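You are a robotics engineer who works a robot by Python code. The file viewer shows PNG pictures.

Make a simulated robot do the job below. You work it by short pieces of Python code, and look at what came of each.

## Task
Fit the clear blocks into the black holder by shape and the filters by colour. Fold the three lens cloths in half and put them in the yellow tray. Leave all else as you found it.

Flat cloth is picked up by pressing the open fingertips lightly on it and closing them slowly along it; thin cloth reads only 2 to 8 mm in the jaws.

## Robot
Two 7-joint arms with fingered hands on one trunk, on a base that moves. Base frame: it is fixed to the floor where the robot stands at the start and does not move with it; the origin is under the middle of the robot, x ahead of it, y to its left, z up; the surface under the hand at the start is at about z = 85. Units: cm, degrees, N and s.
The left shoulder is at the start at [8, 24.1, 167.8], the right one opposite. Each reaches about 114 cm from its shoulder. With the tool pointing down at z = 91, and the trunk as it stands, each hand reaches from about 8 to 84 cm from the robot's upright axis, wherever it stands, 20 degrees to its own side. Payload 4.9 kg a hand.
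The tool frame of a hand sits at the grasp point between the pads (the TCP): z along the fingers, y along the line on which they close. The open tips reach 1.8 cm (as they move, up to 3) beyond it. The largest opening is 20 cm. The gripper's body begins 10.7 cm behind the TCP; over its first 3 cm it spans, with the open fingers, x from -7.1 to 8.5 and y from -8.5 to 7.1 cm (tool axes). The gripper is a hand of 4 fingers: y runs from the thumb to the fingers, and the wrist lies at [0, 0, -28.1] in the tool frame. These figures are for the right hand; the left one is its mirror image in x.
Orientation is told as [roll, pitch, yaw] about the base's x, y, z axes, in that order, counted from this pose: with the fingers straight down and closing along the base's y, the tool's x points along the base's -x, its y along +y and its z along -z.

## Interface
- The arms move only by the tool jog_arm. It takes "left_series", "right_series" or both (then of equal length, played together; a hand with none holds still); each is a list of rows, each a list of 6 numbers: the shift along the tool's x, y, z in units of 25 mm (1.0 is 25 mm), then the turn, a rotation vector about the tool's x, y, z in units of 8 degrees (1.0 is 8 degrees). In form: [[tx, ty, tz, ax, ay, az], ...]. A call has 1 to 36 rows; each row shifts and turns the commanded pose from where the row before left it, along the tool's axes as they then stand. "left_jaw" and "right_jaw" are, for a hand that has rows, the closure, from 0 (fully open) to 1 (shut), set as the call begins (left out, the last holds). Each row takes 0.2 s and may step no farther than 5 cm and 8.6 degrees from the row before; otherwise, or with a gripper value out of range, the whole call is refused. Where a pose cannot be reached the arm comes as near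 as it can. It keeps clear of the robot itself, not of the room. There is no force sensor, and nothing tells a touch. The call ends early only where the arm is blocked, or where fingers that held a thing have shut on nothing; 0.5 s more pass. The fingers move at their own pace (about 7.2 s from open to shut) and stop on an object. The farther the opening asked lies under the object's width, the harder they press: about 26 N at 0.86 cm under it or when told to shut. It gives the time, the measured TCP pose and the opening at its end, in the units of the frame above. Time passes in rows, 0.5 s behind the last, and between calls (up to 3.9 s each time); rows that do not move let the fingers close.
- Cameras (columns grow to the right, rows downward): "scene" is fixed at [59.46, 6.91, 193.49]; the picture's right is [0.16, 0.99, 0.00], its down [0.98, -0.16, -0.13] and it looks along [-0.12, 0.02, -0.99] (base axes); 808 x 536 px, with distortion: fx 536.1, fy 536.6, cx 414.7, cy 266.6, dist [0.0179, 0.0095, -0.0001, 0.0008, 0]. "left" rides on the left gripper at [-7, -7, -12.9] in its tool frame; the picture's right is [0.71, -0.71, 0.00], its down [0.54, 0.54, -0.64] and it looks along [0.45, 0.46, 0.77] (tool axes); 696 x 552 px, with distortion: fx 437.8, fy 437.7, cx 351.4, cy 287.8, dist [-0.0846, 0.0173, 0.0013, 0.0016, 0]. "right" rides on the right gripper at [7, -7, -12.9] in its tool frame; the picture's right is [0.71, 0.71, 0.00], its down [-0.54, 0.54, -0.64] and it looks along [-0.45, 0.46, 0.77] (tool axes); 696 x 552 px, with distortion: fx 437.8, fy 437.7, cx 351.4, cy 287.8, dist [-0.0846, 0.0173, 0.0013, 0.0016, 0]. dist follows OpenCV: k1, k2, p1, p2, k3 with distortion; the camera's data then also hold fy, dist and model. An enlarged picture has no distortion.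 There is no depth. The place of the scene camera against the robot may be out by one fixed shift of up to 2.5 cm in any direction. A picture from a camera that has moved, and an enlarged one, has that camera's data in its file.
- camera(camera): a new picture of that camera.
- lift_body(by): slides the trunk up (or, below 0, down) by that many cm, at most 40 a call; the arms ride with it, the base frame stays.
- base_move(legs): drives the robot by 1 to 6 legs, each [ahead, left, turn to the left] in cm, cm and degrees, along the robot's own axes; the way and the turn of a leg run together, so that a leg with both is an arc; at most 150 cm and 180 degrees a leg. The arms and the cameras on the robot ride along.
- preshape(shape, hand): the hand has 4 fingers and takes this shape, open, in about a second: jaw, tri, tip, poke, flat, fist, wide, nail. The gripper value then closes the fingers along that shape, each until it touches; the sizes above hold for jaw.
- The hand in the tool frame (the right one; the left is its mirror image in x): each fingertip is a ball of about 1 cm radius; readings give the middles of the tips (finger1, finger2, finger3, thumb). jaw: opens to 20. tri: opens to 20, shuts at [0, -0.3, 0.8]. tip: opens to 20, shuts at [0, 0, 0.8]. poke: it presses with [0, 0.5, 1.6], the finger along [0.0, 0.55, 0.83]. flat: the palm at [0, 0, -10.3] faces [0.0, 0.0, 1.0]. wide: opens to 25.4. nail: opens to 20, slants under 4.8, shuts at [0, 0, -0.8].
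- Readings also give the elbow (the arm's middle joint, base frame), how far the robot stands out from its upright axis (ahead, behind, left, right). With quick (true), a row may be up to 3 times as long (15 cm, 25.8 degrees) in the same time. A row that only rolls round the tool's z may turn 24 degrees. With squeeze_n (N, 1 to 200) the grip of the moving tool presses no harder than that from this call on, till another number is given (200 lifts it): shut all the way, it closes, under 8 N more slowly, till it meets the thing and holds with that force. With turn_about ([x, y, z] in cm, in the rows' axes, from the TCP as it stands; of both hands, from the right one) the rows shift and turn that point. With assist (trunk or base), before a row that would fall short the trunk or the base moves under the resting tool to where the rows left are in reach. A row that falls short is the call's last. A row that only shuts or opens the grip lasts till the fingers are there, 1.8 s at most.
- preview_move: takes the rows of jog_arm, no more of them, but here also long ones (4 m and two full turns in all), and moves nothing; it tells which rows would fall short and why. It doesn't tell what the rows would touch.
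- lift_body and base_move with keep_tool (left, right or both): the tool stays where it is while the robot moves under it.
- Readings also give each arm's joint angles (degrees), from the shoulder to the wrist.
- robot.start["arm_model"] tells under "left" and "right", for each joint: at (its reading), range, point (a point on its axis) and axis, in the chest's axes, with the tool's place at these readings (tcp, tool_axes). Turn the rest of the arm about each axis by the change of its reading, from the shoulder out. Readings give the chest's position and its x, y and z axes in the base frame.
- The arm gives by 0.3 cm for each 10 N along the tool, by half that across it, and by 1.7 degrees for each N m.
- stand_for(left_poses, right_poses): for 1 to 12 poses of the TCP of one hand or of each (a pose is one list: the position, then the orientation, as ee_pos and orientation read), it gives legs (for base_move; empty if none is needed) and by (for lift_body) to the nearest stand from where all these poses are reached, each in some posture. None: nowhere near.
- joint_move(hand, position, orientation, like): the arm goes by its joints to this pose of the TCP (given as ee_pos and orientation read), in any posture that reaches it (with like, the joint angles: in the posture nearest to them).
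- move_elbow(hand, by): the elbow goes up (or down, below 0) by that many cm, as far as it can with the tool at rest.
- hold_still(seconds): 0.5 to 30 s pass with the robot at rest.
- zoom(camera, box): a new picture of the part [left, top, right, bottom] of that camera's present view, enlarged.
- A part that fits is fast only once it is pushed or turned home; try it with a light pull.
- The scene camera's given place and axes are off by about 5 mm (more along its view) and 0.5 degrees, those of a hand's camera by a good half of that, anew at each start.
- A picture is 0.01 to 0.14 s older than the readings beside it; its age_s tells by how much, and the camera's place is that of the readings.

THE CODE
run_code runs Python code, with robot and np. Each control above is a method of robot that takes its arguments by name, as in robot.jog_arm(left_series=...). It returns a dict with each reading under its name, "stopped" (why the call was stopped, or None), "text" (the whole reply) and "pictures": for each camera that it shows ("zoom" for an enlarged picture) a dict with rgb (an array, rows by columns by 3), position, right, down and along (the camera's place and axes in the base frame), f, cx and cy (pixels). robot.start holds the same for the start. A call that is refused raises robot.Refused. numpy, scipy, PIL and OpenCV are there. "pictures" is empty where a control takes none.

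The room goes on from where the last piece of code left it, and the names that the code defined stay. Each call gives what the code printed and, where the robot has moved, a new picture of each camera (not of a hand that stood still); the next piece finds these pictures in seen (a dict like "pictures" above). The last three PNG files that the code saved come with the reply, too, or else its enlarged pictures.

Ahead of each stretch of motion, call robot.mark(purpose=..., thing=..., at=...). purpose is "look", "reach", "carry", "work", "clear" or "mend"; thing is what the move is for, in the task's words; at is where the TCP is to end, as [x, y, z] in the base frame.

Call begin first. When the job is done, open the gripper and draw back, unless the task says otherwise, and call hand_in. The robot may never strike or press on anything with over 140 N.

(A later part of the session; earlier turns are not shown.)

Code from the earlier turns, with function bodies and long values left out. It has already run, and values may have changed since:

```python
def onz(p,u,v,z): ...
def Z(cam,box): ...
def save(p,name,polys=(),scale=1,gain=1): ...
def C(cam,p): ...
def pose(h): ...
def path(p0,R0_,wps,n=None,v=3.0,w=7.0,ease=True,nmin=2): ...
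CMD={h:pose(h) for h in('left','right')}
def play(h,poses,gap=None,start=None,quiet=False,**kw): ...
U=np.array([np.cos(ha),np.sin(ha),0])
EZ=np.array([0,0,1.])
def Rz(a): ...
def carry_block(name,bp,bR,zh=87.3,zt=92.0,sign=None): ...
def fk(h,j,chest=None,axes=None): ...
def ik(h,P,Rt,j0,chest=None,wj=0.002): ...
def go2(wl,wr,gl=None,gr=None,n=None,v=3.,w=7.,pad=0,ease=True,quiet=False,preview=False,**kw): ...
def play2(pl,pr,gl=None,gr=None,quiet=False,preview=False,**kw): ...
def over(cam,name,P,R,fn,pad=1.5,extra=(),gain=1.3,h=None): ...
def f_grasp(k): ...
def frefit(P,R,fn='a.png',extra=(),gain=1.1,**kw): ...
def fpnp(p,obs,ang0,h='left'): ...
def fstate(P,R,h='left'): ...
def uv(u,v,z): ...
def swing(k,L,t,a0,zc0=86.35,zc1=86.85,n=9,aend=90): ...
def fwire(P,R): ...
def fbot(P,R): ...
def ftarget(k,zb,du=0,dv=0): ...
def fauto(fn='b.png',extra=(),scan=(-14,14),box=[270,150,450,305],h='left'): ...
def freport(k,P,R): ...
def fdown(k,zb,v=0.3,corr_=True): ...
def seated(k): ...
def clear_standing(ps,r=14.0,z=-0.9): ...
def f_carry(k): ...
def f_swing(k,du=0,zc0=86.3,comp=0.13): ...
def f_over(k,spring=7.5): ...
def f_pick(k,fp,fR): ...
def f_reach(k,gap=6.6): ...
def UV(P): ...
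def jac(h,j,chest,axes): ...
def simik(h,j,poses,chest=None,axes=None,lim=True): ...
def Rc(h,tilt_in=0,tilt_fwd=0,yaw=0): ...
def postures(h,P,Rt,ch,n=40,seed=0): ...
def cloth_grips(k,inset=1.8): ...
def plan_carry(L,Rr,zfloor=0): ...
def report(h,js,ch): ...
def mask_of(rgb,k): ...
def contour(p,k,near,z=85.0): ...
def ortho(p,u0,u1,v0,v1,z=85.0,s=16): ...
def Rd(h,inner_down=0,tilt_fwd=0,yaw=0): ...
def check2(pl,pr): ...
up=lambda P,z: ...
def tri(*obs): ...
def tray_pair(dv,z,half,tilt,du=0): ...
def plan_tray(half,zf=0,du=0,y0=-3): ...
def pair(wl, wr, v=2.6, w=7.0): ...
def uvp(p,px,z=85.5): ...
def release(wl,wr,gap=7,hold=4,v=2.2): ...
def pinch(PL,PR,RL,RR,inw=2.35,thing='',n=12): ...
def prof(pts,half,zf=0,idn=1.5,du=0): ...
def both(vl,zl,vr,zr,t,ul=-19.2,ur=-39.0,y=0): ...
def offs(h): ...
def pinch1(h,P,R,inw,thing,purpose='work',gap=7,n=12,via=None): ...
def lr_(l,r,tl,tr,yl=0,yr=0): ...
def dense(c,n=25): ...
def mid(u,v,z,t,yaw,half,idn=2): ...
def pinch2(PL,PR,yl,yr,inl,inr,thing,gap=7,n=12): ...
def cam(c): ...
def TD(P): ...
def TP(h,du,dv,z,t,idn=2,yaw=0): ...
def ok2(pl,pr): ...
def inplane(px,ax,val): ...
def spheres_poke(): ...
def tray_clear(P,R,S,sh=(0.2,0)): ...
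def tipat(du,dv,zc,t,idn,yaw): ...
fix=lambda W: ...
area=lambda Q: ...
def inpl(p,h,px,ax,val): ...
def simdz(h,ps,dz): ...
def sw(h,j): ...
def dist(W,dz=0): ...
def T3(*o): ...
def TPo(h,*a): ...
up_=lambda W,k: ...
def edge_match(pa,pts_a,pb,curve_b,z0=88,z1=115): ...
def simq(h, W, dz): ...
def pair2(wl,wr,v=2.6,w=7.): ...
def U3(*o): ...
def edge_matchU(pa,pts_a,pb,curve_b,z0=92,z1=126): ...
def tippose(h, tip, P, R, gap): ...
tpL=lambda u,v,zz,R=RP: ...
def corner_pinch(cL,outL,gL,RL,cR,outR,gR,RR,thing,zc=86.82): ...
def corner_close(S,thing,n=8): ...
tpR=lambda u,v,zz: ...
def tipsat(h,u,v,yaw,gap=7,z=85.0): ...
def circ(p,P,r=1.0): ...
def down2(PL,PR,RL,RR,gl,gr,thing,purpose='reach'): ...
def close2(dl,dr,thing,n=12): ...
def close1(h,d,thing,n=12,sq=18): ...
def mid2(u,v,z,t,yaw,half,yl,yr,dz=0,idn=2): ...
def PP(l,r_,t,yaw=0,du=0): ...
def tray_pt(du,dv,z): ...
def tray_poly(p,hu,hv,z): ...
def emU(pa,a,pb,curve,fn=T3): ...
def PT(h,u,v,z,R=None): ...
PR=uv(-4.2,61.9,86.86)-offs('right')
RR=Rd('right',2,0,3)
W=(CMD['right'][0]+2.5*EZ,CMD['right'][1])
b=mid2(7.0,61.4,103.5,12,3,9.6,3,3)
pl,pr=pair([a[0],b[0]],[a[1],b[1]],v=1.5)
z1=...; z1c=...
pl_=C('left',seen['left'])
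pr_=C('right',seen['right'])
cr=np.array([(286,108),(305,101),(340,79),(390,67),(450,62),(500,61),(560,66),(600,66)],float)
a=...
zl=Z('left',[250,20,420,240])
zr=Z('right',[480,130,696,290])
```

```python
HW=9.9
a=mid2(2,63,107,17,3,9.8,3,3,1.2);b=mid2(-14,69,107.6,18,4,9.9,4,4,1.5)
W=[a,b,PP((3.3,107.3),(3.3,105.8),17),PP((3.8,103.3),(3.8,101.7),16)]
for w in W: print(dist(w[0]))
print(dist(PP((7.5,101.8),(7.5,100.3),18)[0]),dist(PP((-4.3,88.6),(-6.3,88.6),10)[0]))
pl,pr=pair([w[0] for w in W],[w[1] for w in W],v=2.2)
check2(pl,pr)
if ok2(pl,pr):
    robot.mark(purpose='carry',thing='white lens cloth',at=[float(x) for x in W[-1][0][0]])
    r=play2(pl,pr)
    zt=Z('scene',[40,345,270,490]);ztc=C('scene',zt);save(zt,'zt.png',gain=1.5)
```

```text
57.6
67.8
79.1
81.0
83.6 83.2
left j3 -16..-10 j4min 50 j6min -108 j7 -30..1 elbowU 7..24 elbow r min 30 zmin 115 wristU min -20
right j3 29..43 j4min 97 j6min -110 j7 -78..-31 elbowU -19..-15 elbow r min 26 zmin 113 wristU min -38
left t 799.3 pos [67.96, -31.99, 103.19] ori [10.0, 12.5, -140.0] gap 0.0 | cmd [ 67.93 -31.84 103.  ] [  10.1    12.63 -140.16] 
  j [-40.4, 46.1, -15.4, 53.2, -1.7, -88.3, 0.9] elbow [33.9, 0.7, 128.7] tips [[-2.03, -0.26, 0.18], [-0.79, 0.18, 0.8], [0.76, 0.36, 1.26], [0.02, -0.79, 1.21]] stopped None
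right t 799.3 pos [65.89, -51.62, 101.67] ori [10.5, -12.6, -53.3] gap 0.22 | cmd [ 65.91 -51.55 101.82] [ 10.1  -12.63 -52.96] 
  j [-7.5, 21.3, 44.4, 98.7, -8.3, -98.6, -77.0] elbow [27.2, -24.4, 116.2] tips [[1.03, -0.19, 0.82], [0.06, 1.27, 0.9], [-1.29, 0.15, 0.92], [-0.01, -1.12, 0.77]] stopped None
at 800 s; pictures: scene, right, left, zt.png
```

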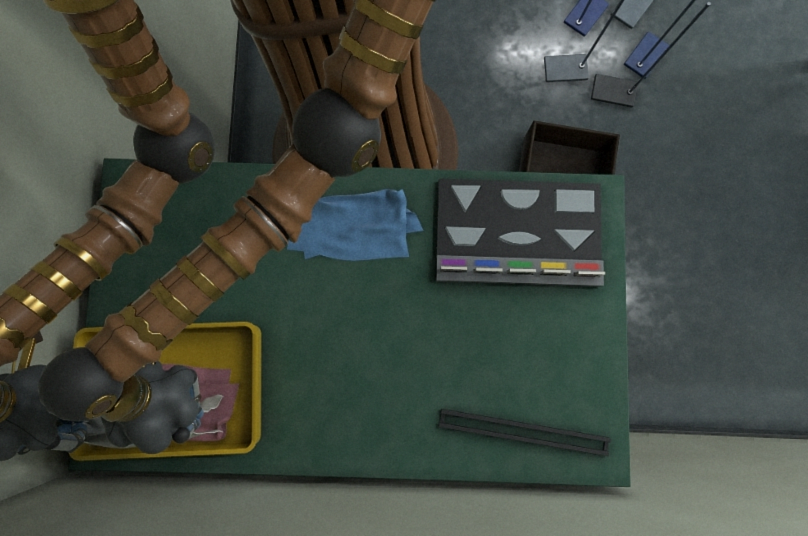

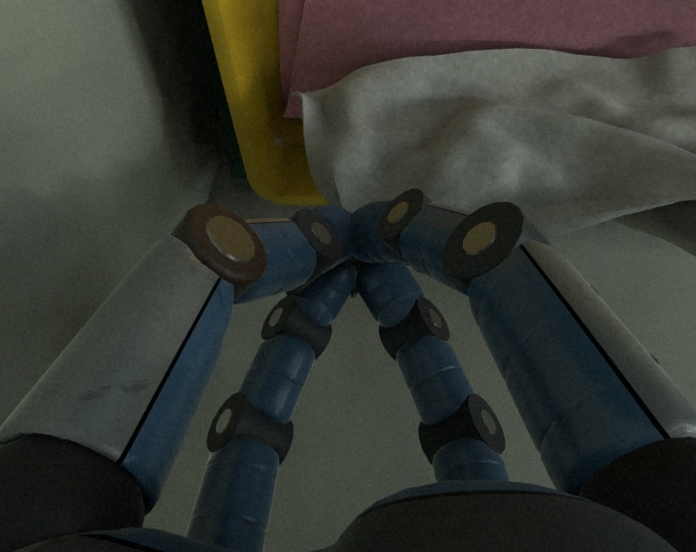

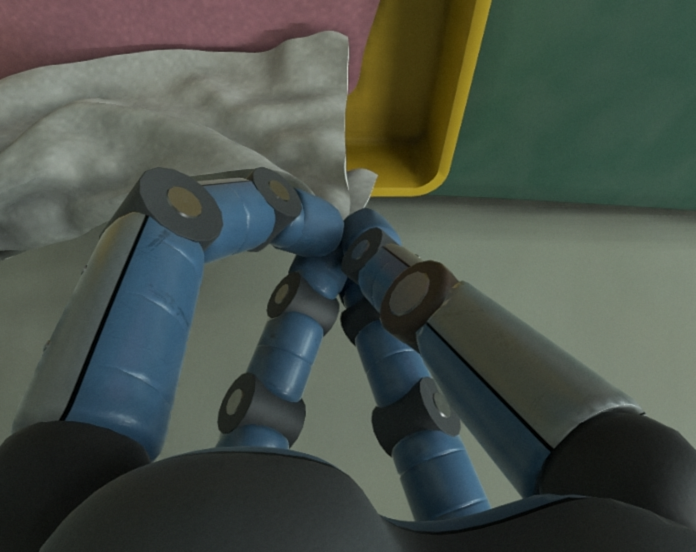

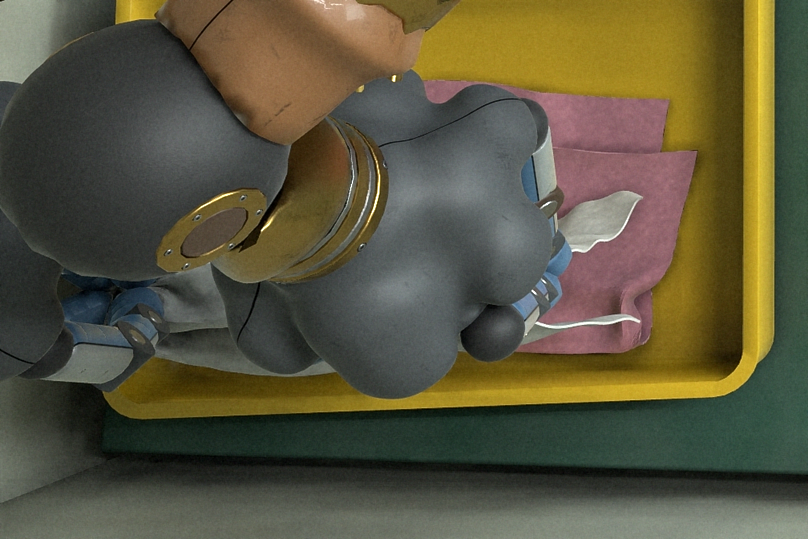

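```python
pl_=C('left',seen['left']);pr_=C('right',seen['right'])
print('TL',T3((ztc,642,197),(pl_,346,37)),'BL',T3((ztc,640,321),(pl_,376,176)))
cr=np.array([(302,94),(330,88),(370,65),(430,57),(520,48),(600,53),(696,47)],float)
cl=np.array([(0,80),(40,67),(100,58),(180,49),(260,51),(290,40),(330,31)],float)
print('TR ray',[TD(onz(pr_,298,93,z)) for z in(87,88,89,90,91)])
print('near edge',[TD(onz(pr_,520,48,z)) for z in(86.5,87.5,88.5)],[TD(onz(pl_,180,49,z)) for z in(86.5,87.5,88.5)])
print('far edge',[TD(onz(ztc,270,375,z)) for z in(88,89,90,91)],[TD(onz(ztc,160,358,z)) for z in(88,90,92)])
```

```text
TL ([10.1, 2.1], 87.94, 0.3) BL ([11.8, 7.8], 93.18, 0.7)
TR ray [array([-13.8,   5.9]), array([-13.7,   5.3]), array([-13.5,   4.7]), array([-13.3,   4. ]), array([-13.2,   3.4])]
near edge [array([-1.1,  3.2]), array([-1.5,  2.7]), array([-1.8,  2.2])] [array([0. , 3.3]), array([0.4, 2.8]), array([0.7, 2.3])]
far edge [array([-9.6, 10.6]), array([-9.1, 10.4]), array([-8.5, 10.2]), array([-8. , 10.1])] [array([-15.5,   9.5]), array([-14.3,   9.1]), array([-13.1,   8.8])]
at 800 s; pictures: none, as the robot has not moved
```

```python
W=[PP((7.2,102.4),(7.2,100.8),17),PP((5.8,100.3),(5.8,98.7),17),PP((1.2,97.2),(0.8,96.2),16),PP((-2.5,92.8),(-3.7,92.5),14)]
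pl,pr=pair([w[0] for w in W],[w[1] for w in W],v=1.2)
check2(pl,pr)
if ok2(pl,pr):
    robot.mark(purpose='carry',thing='white lens cloth',at=[float(x) for x in W[-1][0][0]])
    r=play2(pl,pr)
    zt=Z('scene',[65,335,265,465]);ztc=C('scene',zt);save(zt,'zt.png',gain=1.5)
```

```text
left j3 -16..-15 j4min 41 j6min -86 j7 -0..4 elbowU 5..7 elbow r min 31 zmin 125 wristU min -21
right j3 43..46 j4min 92 j6min -98 j7 -77..-74 elbowU -21..-19 elbow r min 31 zmin 113 wristU min -39
left t 803.3 pos [61.66, -31.27, 92.69] ori [8.7, 11.4, -140.6] gap 0.0 | cmd [ 61.67 -31.12  92.5 ] [   8.63   11.25 -140.47] 
  j [-42.7, 38.8, -16.0, 51.9, -2.2, -81.6, 4.6] elbow [30.1, 2.3, 124.5] tips [[-2.03, -0.26, 0.18], [-0.79, 0.18, 0.8], [0.76, 0.36, 1.26], [0.02, -0.79, 1.21]] stopped None
right t 803.3 pos [58.47, -50.73, 92.49] ori [8.9, -11.0, -52.8] gap 0.22 | cmd [ 58.46 -50.69  92.62] [  8.63 -11.25 -52.66] 
  j [-11.2, 8.8, 46.2, 99.3, -1.1, -92.0, -73.5] elbow [18.1, -25.1, 113.1] tips [[1.11, -0.24, 0.78], [0.06, 1.27, 0.9], [-1.29, 0.15, 0.92], [-0.01, -1.12, 0.77]] stopped None
at 803 s; pictures: scene, right, left, zt.png
```

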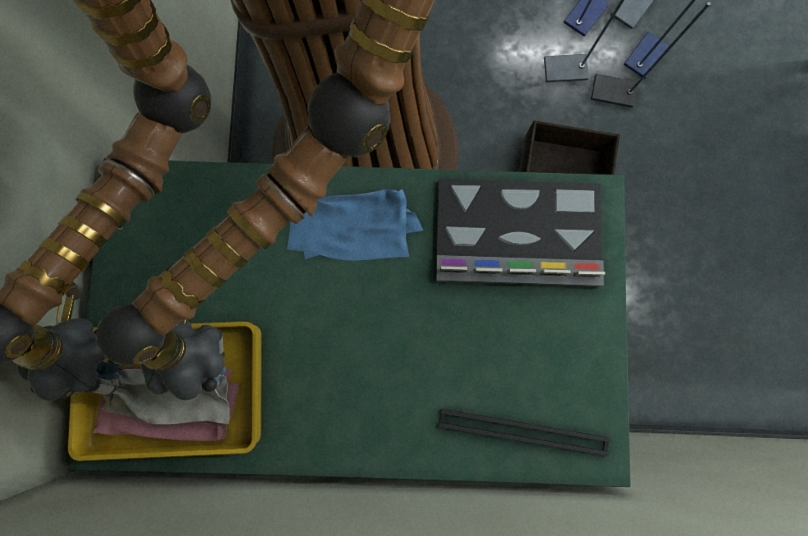

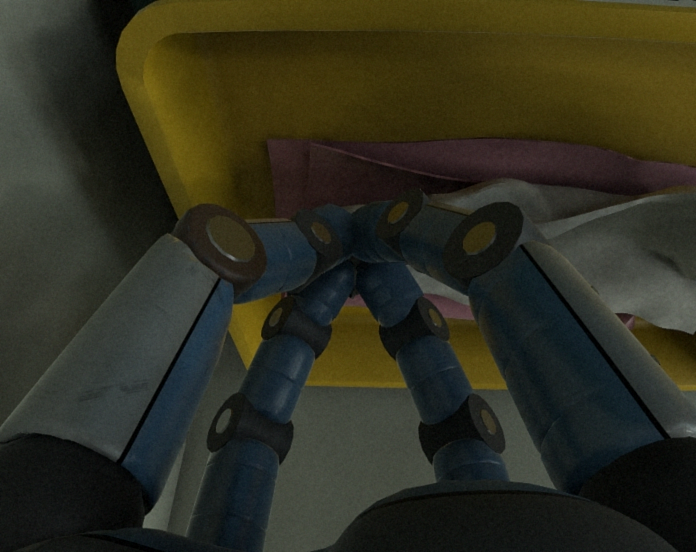

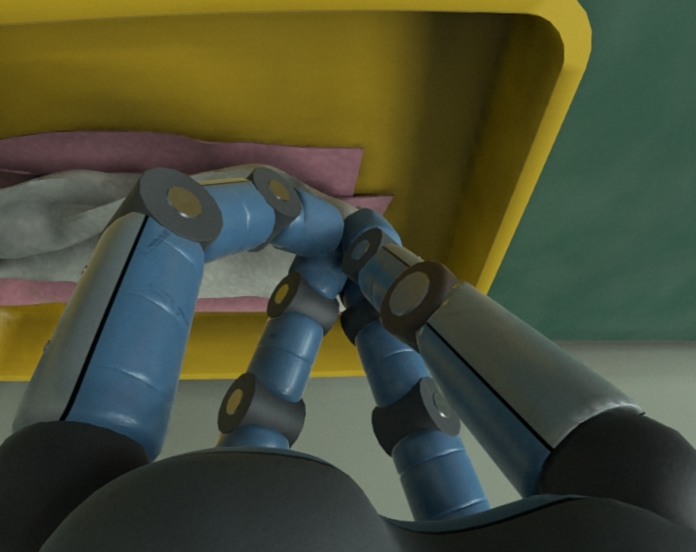

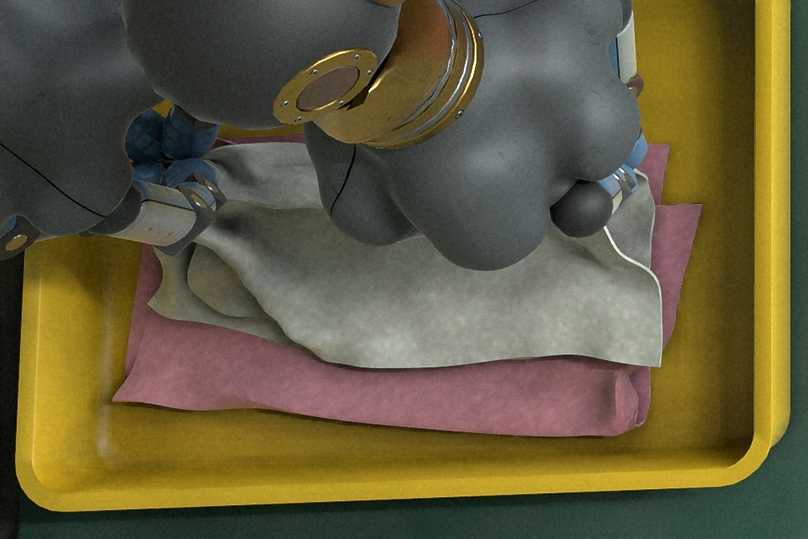

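```python
z2=Z('scene',[90,365,170,435]);z2c=C('scene',z2);save(z2,'z2.png',gain=2)
z3=Z('scene',[185,360,250,435]);z3c=C('scene',z3);save(z3,'z3.png',gain=1.6)
zr=Z('right',[270,170,480,340]);save(zr,'zr.png',gain=2.5)
for px in [(661,365),(520,358),(380,366),(300,345),(250,295),(200,243),(148,303),(260,335),(200,300)]: print(px,TD(onz(ztc,*px,86)),TD(onz(ztc,*px,88)))
print(TD(pose('left')[0]),TD(pose('right')[0]))
```

```text
(661, 365) [10.5  7.4] [11.2  7.1]
(520, 358) [3.8 6.8] [4.6 6.5]
(380, 366) [-2.8  6.9] [-1.9  6.6]
(300, 345) [-6.6  5.8] [-5.6  5.5]
(250, 295) [-9.1  3.3] [-8.   3.1]
(200, 243) [-11.5   0.8] [-10.4   0.7]
(148, 303) [-13.9   3.5] [-12.8   3.3]
(260, 335) [-8.5  5.2] [-7.5  5. ]
(200, 300) [-11.4   3.5] [-10.3   3.3]
[ 9.8 -2.6] [-9.9 -3.6]
at 803 s; pictures: z2.png, z3.png, zr.png
```

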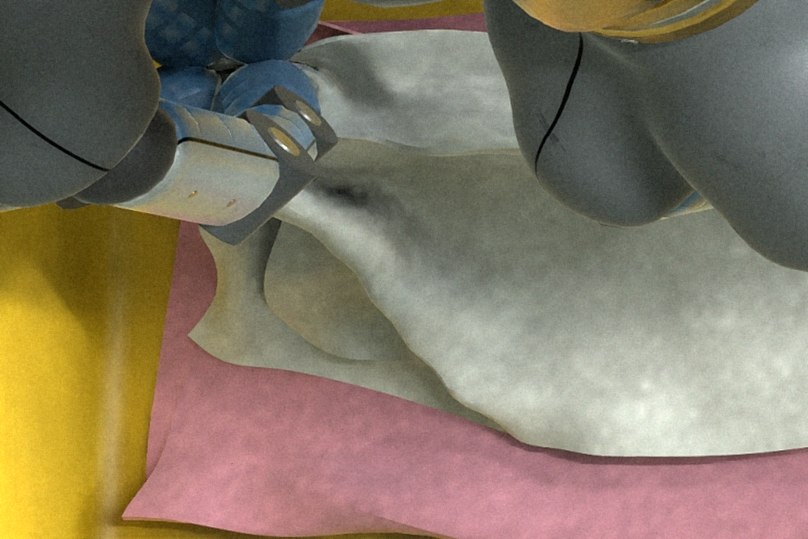

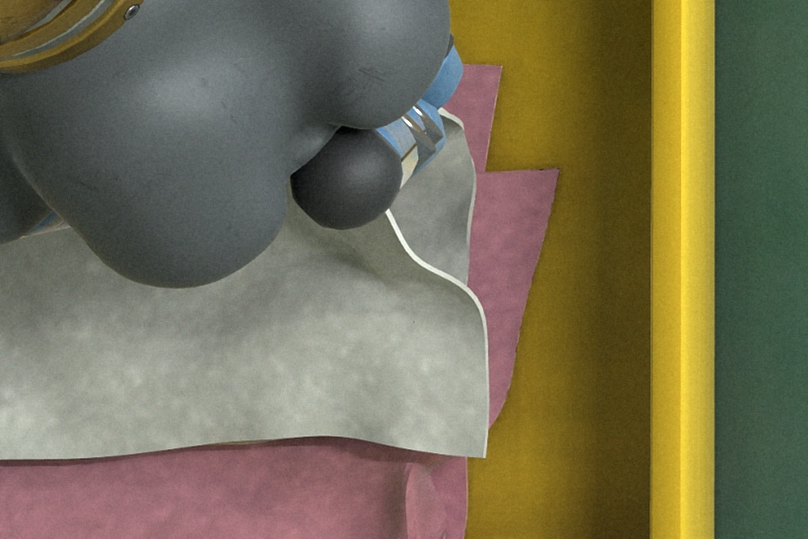

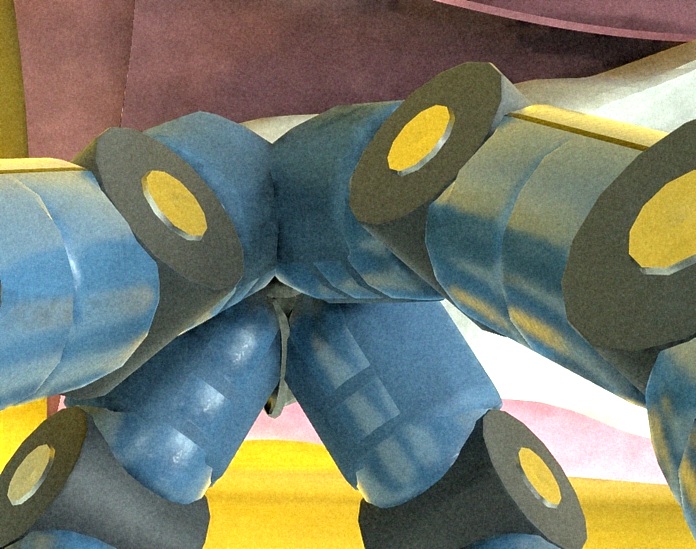

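```python
W=[PP((-3.9,91.0),(-6.6,91.6),11),PP((-4.7,89.7),(-7.8,90.6),9),PP((-4.9,88.6),(-7.0,88.8),8)]
print([dist(w[0]) for w in W])
pl,pr=pair([w[0] for w in W],[w[1] for w in W],v=0.8)
if ok2(pl,pr):
    robot.mark(purpose='carry',thing='white lens cloth',at=[float(x) for x in W[-1][0][0]])
    r=play2(pl,pr)
    zt=Z('scene',[65,325,265,465]);ztc=C('scene',zt);save(zt,'zt.png',gain=1.5)
```

```text
[82.1, 82.7, 83.4]
left t 806.2 pos [59.32, -31.0, 88.5] ori [4.2, 7.1, -141.2] gap 0.0 | cmd [ 59.29 -30.84  88.3 ] [   4.27    7.06 -141.16] 
  j [-44.1, 40.9, -14.3, 42.9, 1.9, -78.9, 3.5] elbow [30.5, 1.0, 125.6] tips [[-2.03, -0.26, 0.18], [-0.79, 0.18, 0.8], [0.69, 0.34, 1.11], [0.02, -0.79, 1.21]] stopped None
right t 806.2 pos [55.17, -50.38, 88.81] ori [4.7, -7.0, -52.1] gap 0.09 | cmd [ 55.18 -50.31  88.92] [  4.27  -7.06 -51.97] 
  j [-10.9, 7.2, 45.4, 96.3, -2.8, -93.0, -73.1] elbow [16.9, -25.3, 112.8] tips [[1.11, -0.24, 0.78], [0.06, 1.27, 0.9], [-1.41, 0.16, 1.03], [0.03, -1.07, 0.84]] stopped None
at 806 s; pictures: scene, right, left, zt.png
```

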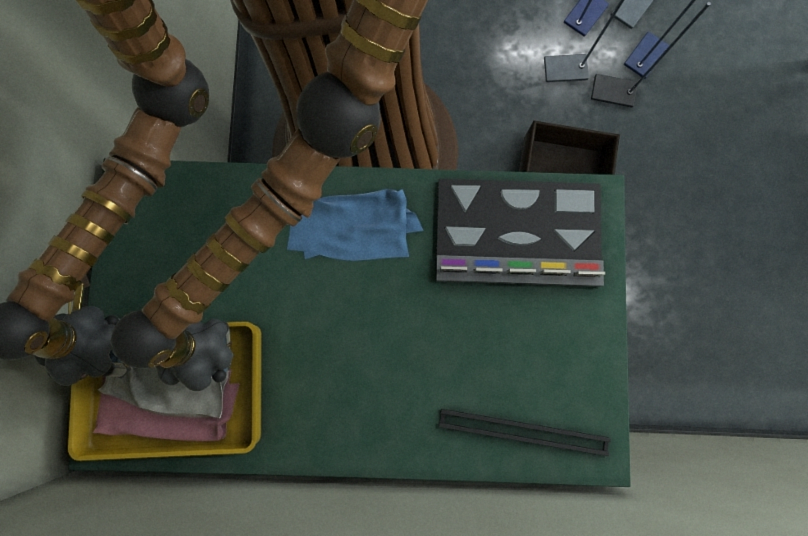

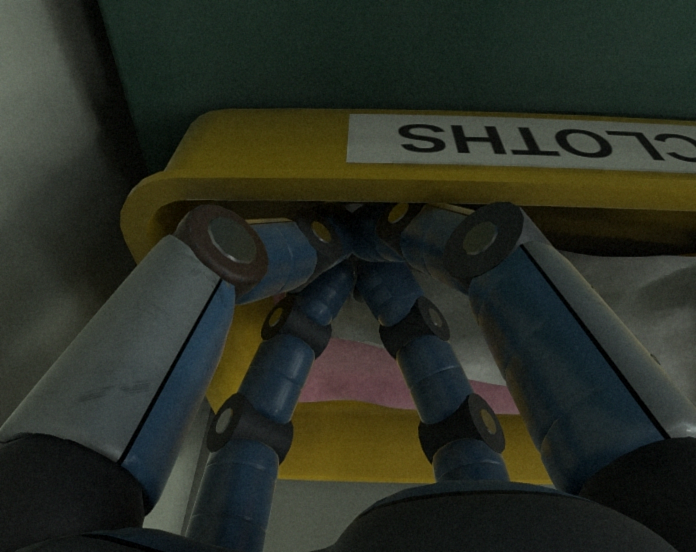

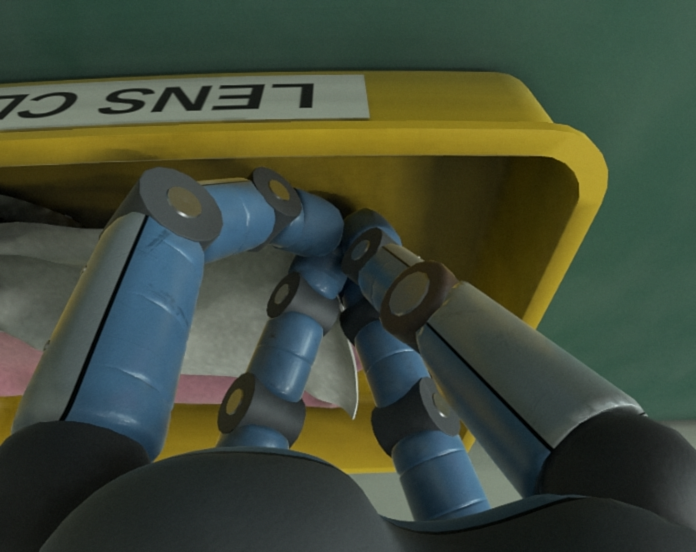

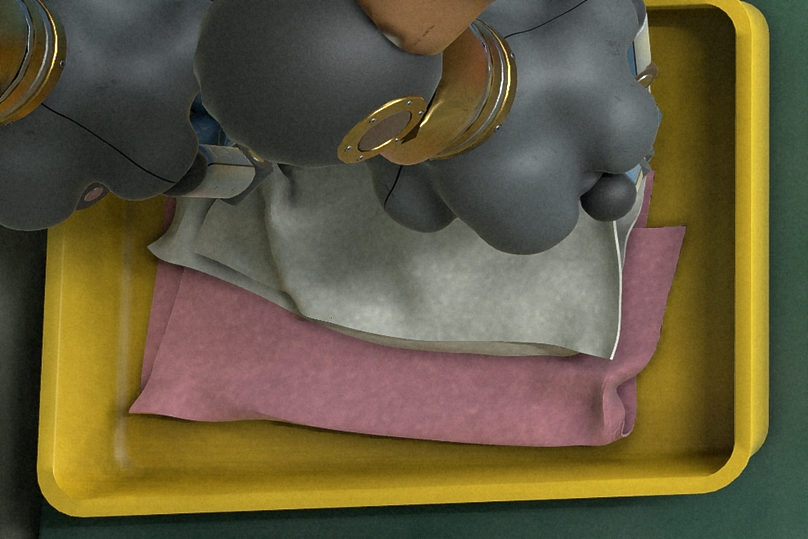

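```python
W=[PP((-4.9,88.3),(-5.8,88.2),11),PP((-4.9,88.0),(-4.4,87.8),18)]
pl,pr=pair([w[0] for w in W],[w[1] for w in W],v=0.6)
if ok2(pl,pr):
    robot.mark(purpose='carry',thing='white lens cloth',at=[float(x) for x in W[-1][1][0]])
    r=play2(pl,pr)
    zt=Z('scene',[65,325,265,465]);ztc=C('scene',zt);save(zt,'zt.png',gain=1.5)
```

```text
left t 808.1 pos [59.48, -31.14, 88.4] ori [11.5, 12.5, -139.5] gap 0.0 | cmd [ 59.29 -30.84  87.7 ] [  11.6    14.   -139.82] 
  j [-43.7, 35.1, -17.0, 52.0, -4.5, -76.1, 8.4] elbow [28.1, 3.3, 122.5] tips [[-1.9, -0.24, 0.19], [-0.79, 0.18, 0.8], [0.65, 0.52, 1.09], [0.02, -0.79, 1.21]] stopped None
right t 808.1 pos [57.77, -50.64, 87.8] ori [11.7, -14.0, -53.4] gap 0.09 | cmd [ 57.76 -50.61  87.92] [ 11.6  -14.   -53.31] 
  j [-11.8, 3.6, 45.2, 96.4, 3.9, -81.8, -71.7] elbow [14.3, -25.7, 112.4] tips [[1.11, -0.24, 0.78], [0.06, 1.27, 0.9], [-1.41, 0.16, 1.03], [0.03, -1.07, 0.84]] stopped None
at 808 s; pictures: scene, right, left, zt.png
```

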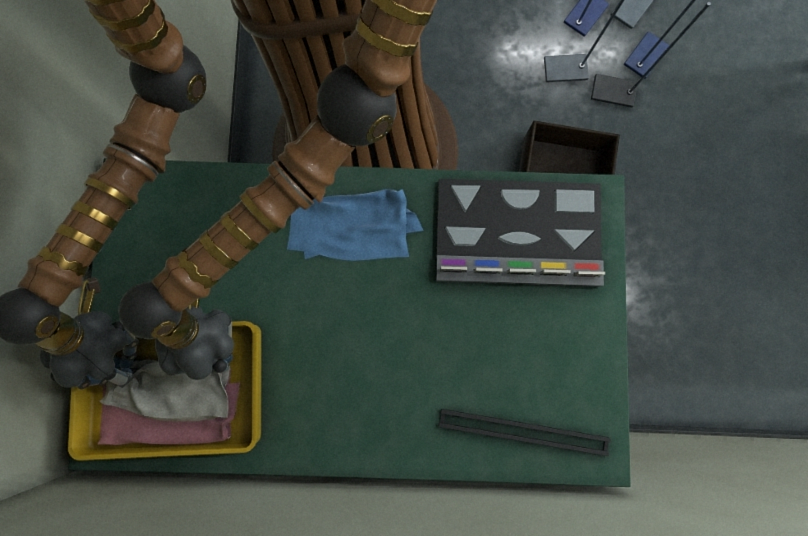

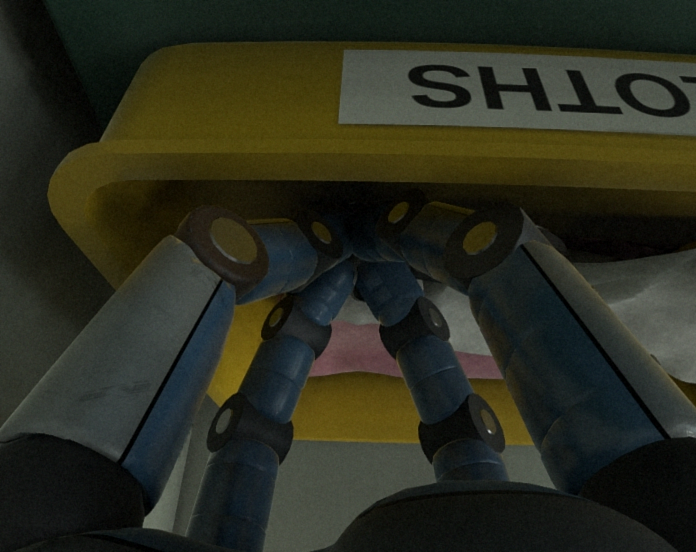

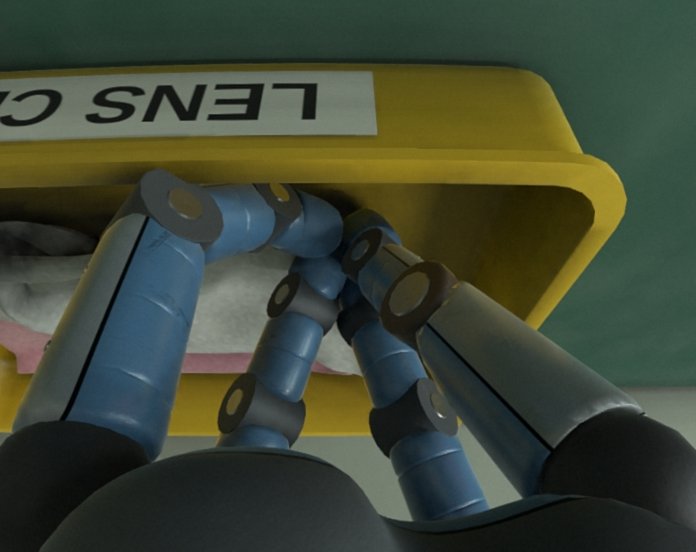

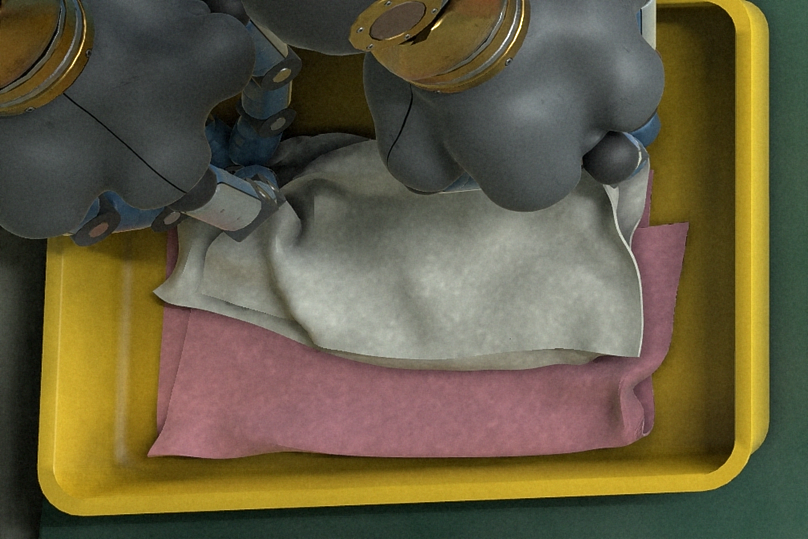

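```python
robot.mark(purpose='clear',thing='white lens cloth',at=[float(x) for x in PP((-3,100),(-3,100),12)[0][0]])
L1=TPo('left',9.9,-4.6,88.5,8,2,0);R1=TPo('right',-9.9,-4.4,88.1,13,2,0)
pl,pr=pair([L1],[R1],v=1.0);play2(pl,pr,quiet=True);print(offs('left'),offs('right'))
zz=(0,0,0,.1,.2,.3)
r=play2([(L1[0]+z*EZ,L1[1]) for z in zz],[(R1[0]+z*EZ,R1[1]) for z in zz],gl=3.2,gr=3.2,quiet=True);print(offs('left'),offs('right'))
W=[(TPo('left',9.9,-4.6,91.5,8,2,0),TPo('right',-9.9,-4.4,91.2,12,2,0)),(TPo('left',11,-6,97,10,2,0),TPo('right',-9,-6,97,11,2,0)),mid2(-12,52,101,10,0,11.5,0,0)]
pl,pr=pair([w[0] for w in W],[w[1] for w in W],v=1.8)
if ok2(pl,pr): r=play2(pl,pr)
zt=Z('scene',[65,315,275,470]);ztc=C('scene',zt);save(zt,'zt.png',gain=1.5)
```

```text
[-0.05 -0.18  0.2 ] [-0.01 -0.08 -0.1 ]
[-0.03 -0.22  0.2 ] [ 0.04 -0.04 -0.12]
left t 816.0 pos [50.97, -10.39, 101.21] ori [5.5, 8.1, -145.0] gap 3.12 | cmd [ 50.99 -10.2  101.  ] [   5.71    8.46 -145.16] 
  j [-29.2, 11.4, -15.1, 106.2, -4.2, -110.0, -13.1] elbow [18.6, 17.0, 113.8] tips [[-2.51, -0.01, 0.85], [-0.06, 2.64, 0.79], [2.63, 0.0, 0.83], [-0.05, -2.47, 0.75]] stopped None
right t 816.0 pos [46.7, -32.85, 100.92] ori [5.8, -8.4, -56.3] gap 3.17 | cmd [ 46.7 -32.8 101. ] [  5.71  -8.46 -56.36] 
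  j [-23.8, -11.8, 31.0, 129.2, 3.5, -109.0, -38.7] elbow [3.7, -28.3, 112.4] tips [[2.61, 0.01, 0.79], [0.0, 2.59, 0.77], [-2.65, 0.01, 0.94], [0.03, -2.58, 0.77]] stopped None
at 816 s; pictures: scene, right, left, zt.png
```

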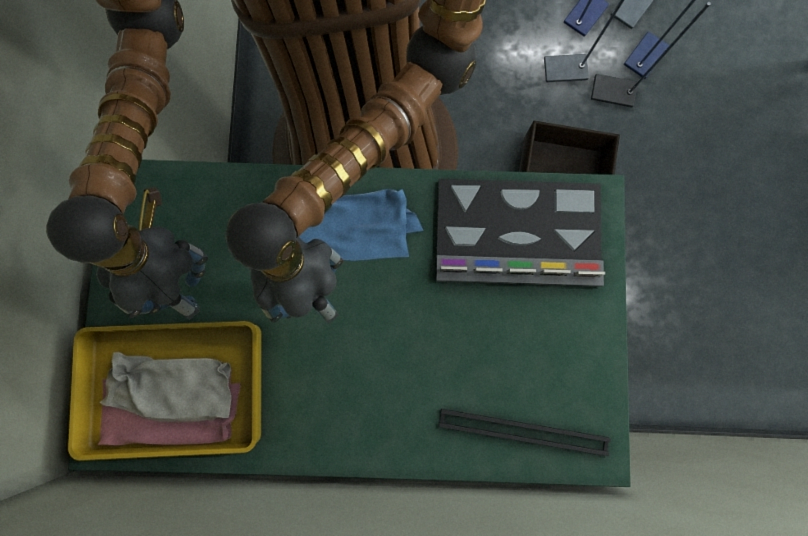

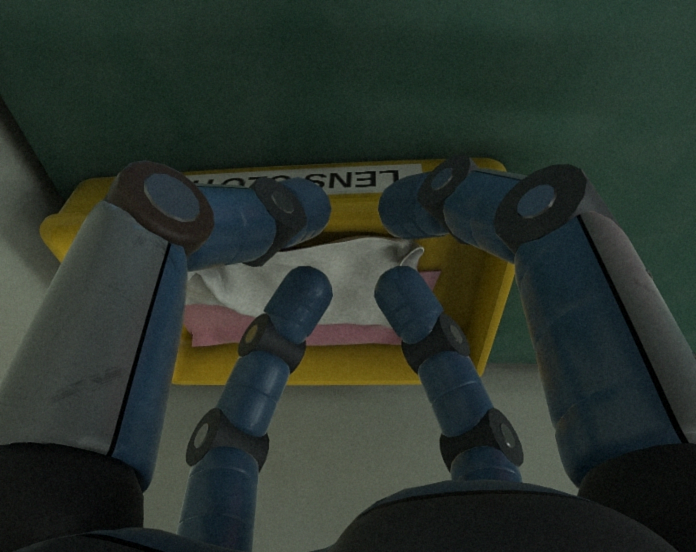

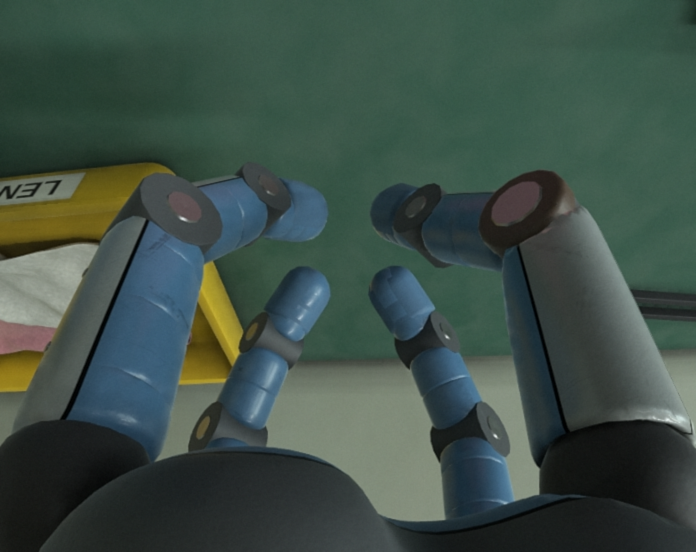

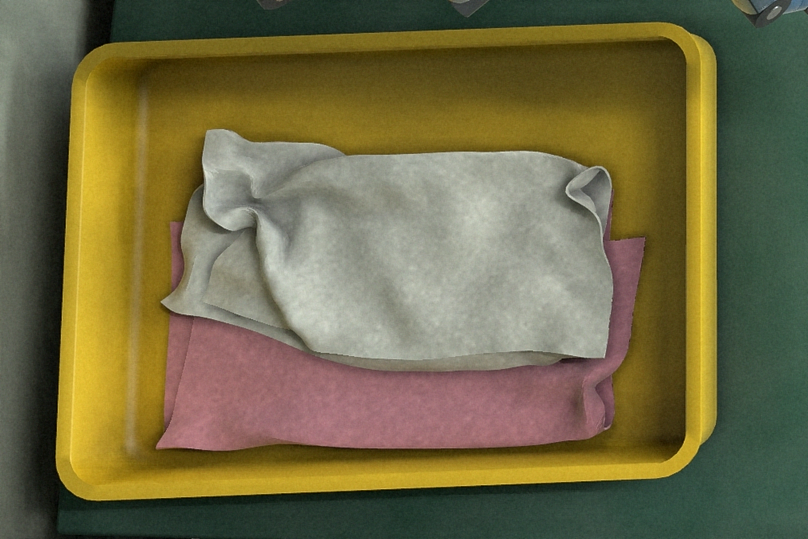

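```python
def area(p,poly,z=86):
    Q=np.array([TD(onz(p,*q,z)) for q in poly]);x,y=Q.T;return round(.5*abs(np.dot(x,np.roll(y,1))-np.dot(y,np.roll(x,1))),1)
poly=[(206,131),(232,130),(250,141),(320,145),(345,154),(430,152),(530,151),(585,166),(608,168),(611,200),(605,240),(612,290),(606,357),(565,361),(500,369),(420,372),(360,367),(310,350),(240,325),(175,312),(161,301),(182,280),(182,235),(192,195),(203,183)]
A=area(ztc,poly);print(A,A/(25*26.2))
for nm,px in [('TR',(161,301)),('BR',(206,301)),('BL',(606,357)),('crease R',(206,131)),('crease L',(608,170)),('crease mid',(430,152)),('edge mid',(420,372))]: print(nm,TD(onz(ztc,*px,86)))
z2=Z('scene',[90,345,170,425]);save(z2,'z2.png',gain=1.7)
z3=Z('scene',[190,350,255,430]);save(z3,'z3.png',gain=1.5)
zr=Z('right',[170,215,460,360]);save(zr,'zr.png',gain=1.8)
```

```text
265.9 0.4059541984732824
TR [-14.4   2.2]
BR [-11.8   2.4]
BL [10.5  6.3]
crease R [-12.1  -7. ]
crease L [10.5 -3.9]
crease mid [ 0.5 -5.4]
edge mid [0.1 6.7]
at 816 s; pictures: z2.png, z3.png, zr.png
```

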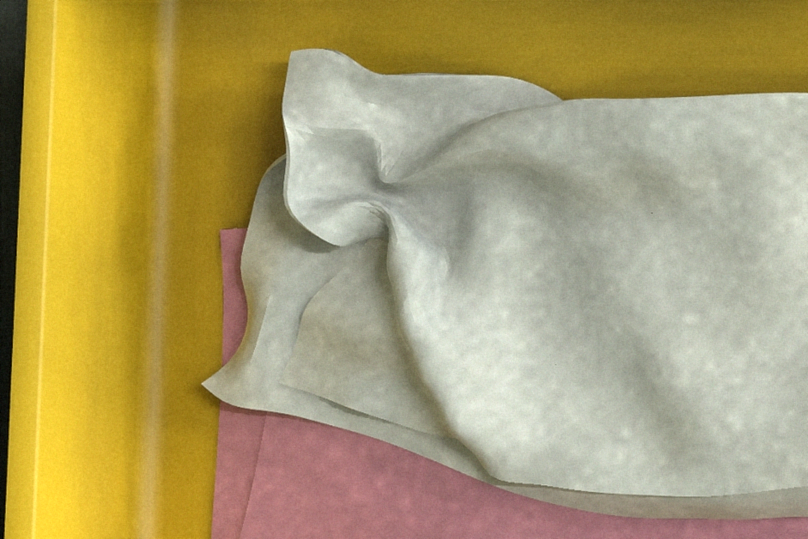

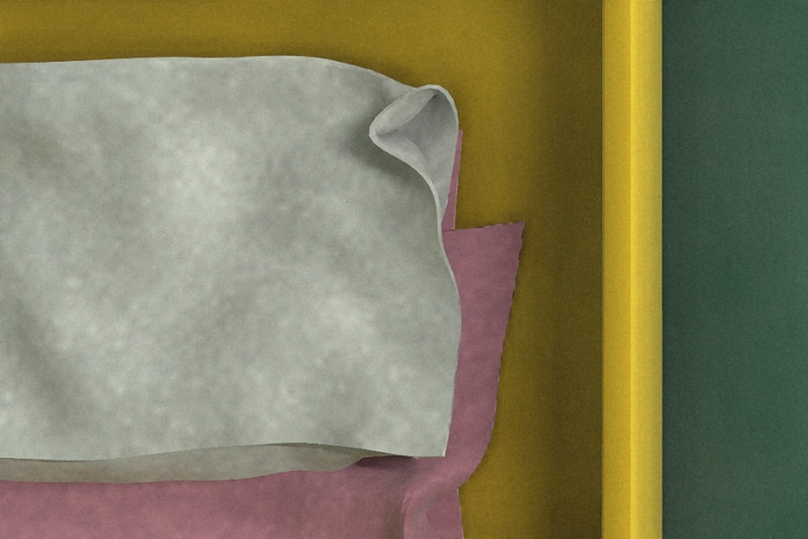

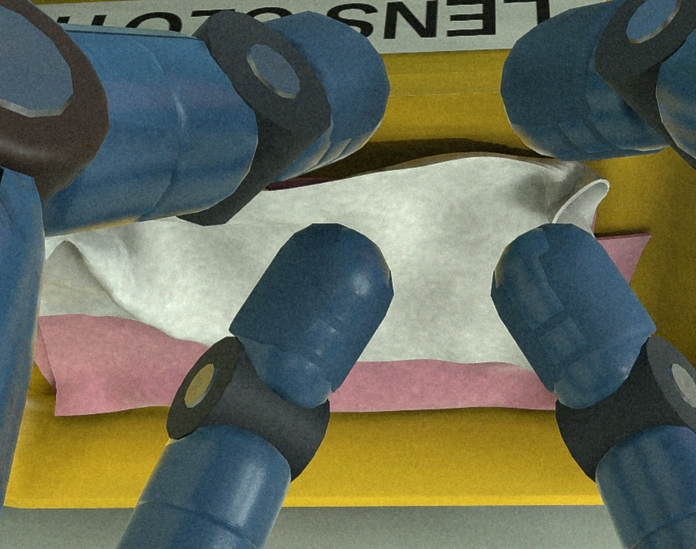

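```python
def TQ(h,du,dv,z,t=0,yaw=0): return TPo(h,du,dv,z,t,0,yaw)
print(dist(TQ('left',8.5,3.3,87.8,22)))
wl=[TQ('left',13,-8,97,15),TQ('left',8.5,3.3,91.5,22),TQ('left',8.5,3.3,87.75,22)]
wr=[TQ('right',-5,-10,97,5),TQ('right',-8.3,-3.8,92,0),TQ('right',-8.7,-4.2,87.45,0)]
pl,pr=pair(wl,wr,v=1.8);check2(pl,pr)
if ok2(pl,pr):
    robot.mark(purpose='work',thing='white lens cloth',at=[float(x) for x in wr[-1][0]])
    r=play2(pl,pr,gl=0.5,gr=0.5,quiet=True);print(offs('left'),offs('right'),pose('left')[0][2],pose('right')[0][2])
    zt=Z('scene',[65,315,275,470]);ztc=C('scene',zt);save(zt,'zt.png',gain=1.5)
```

```text
85.9
left j3 -18..-15 j4min 16 j6min -109 j7 -13..9 elbowU 2..20 elbow r min 25 zmin 114 wristU min -21
right j3 32..45 j4min 83 j6min -109 j7 -76..-40 elbowU -27..-20 elbow r min 28 zmin 112 wristU min -38
[ 0.07 -0.28  0.24] [ 0.02  0.   -0.02] 87.69 87.55
at 821 s; pictures: scene, right, left, zt.png
```

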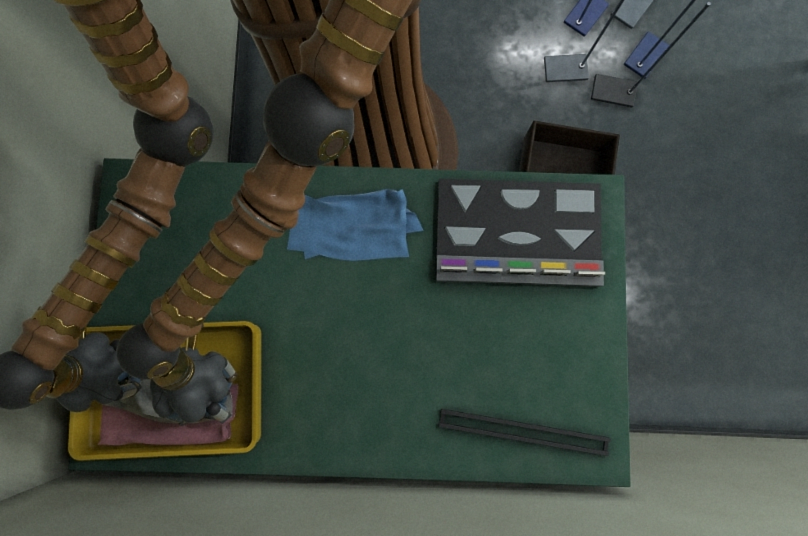

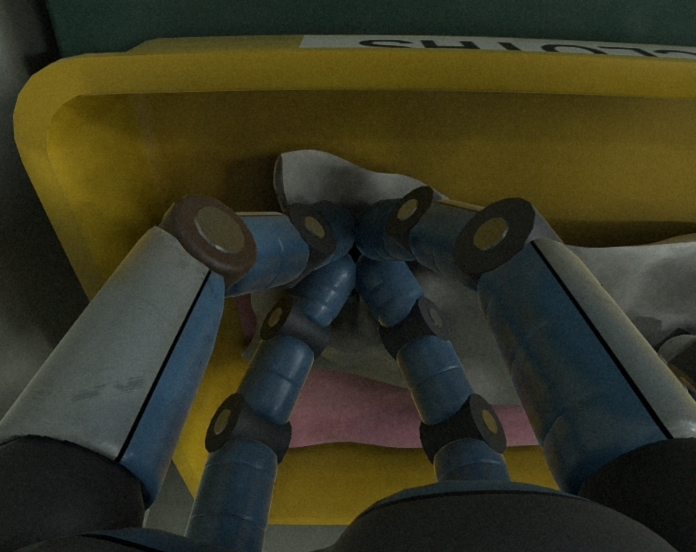

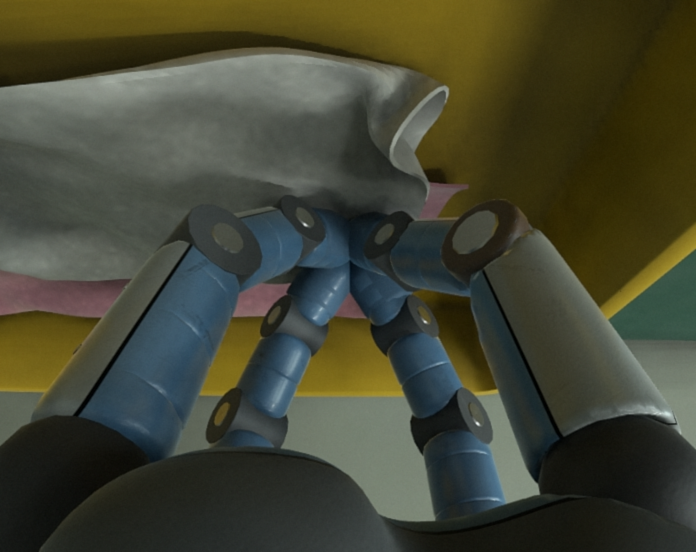

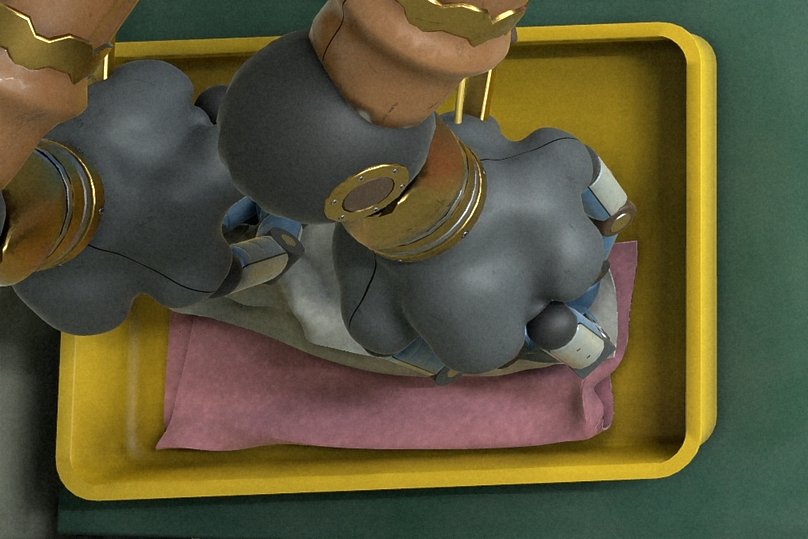

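```python
Lp=TQ('left',8.5,3.3,87.4,25)
robot.mark(purpose='work',thing='white lens cloth',at=[float(x) for x in TQ('right',-12.2,-6.6,87.3)[0]])
pl,pr=pair([Lp],[TQ('right',-8.7,-4.2,87.35)],v=1.0);play2(pl,pr,quiet=True);print(offs('left'),offs('right'))
r=play('right',path(*CMD['right'],[TQ('right',-10.5,-5.5,87.25),TQ('right',-12.2,-6.6,87.2)],v=0.7),quiet=True);print(offs('right'))
r=play('right',path(*CMD['right'],[TQ('right',-12.2,-6.6,89.3),TQ('right',-10.5,-2.5,91.3),TQ('right',-9.8,1.0,90.3)],v=1.3),quiet=True)
zt=Z('scene',[65,315,275,470]);ztc=C('scene',zt);save(zt,'zt.png',gain=1.5)
```

```text
[ 0.01 -0.35  0.53] [ 0.03 -0.06  0.06]
[0.21 0.12 0.15]
at 827 s; pictures: scene, right, zt.png
```

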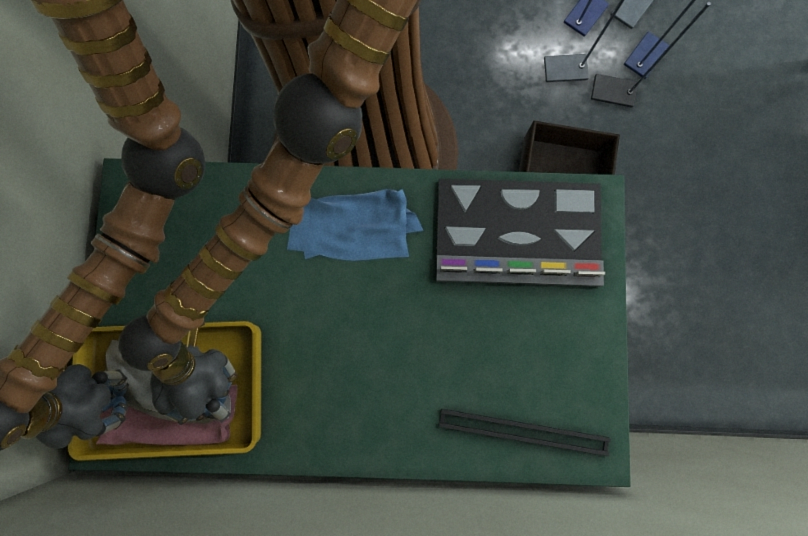

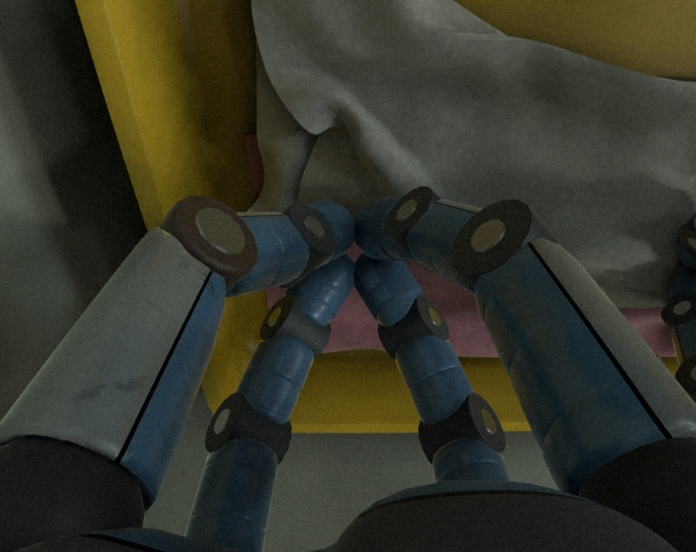

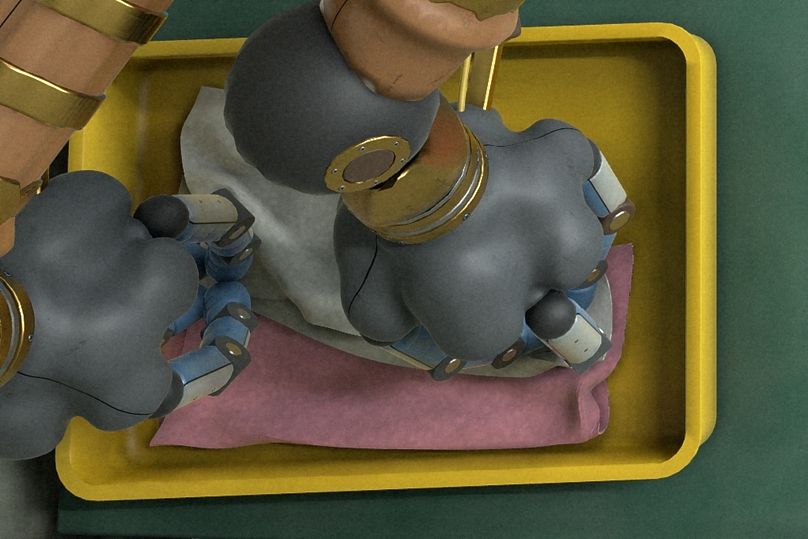

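```python
pr_=C('right',seen['right'])
for px in [(318,135),(301,195),(262,205),(440,275),(352,248),(350,130),(420,185),(252,0),(505,35)]: print(px,TD(onz(pr_,*px,86)))
print([TD(onz(ztc,*px,86)) for px in[(203,87),(181,135),(258,312),(300,320)]],TD(pose('right')[0]))
zr=Z('right',[220,90,500,320]);save(zr,'zr.png',gain=2.3)
```

```text
(318, 135) [-11.3  -2.4]
(301, 195) [-12.2   0.3]
(262, 205) [-13.9   0.8]
(440, 275) [-5.6  4.7]
(352, 248) [-10.    3.1]
(350, 130) [-10.1  -2.6]
(420, 185) [-7.1 -0.2]
(252, 0) [-13.4  -7.1]
(505, 35) [-4.6 -6.1]
[array([-12.4,  -9.5]), array([-13.5,  -6.9]), array([-8.9,  3.1]), array([-6.6,  3.6])] [-9.8  1.1]
at 827 s; pictures: zr.png
```

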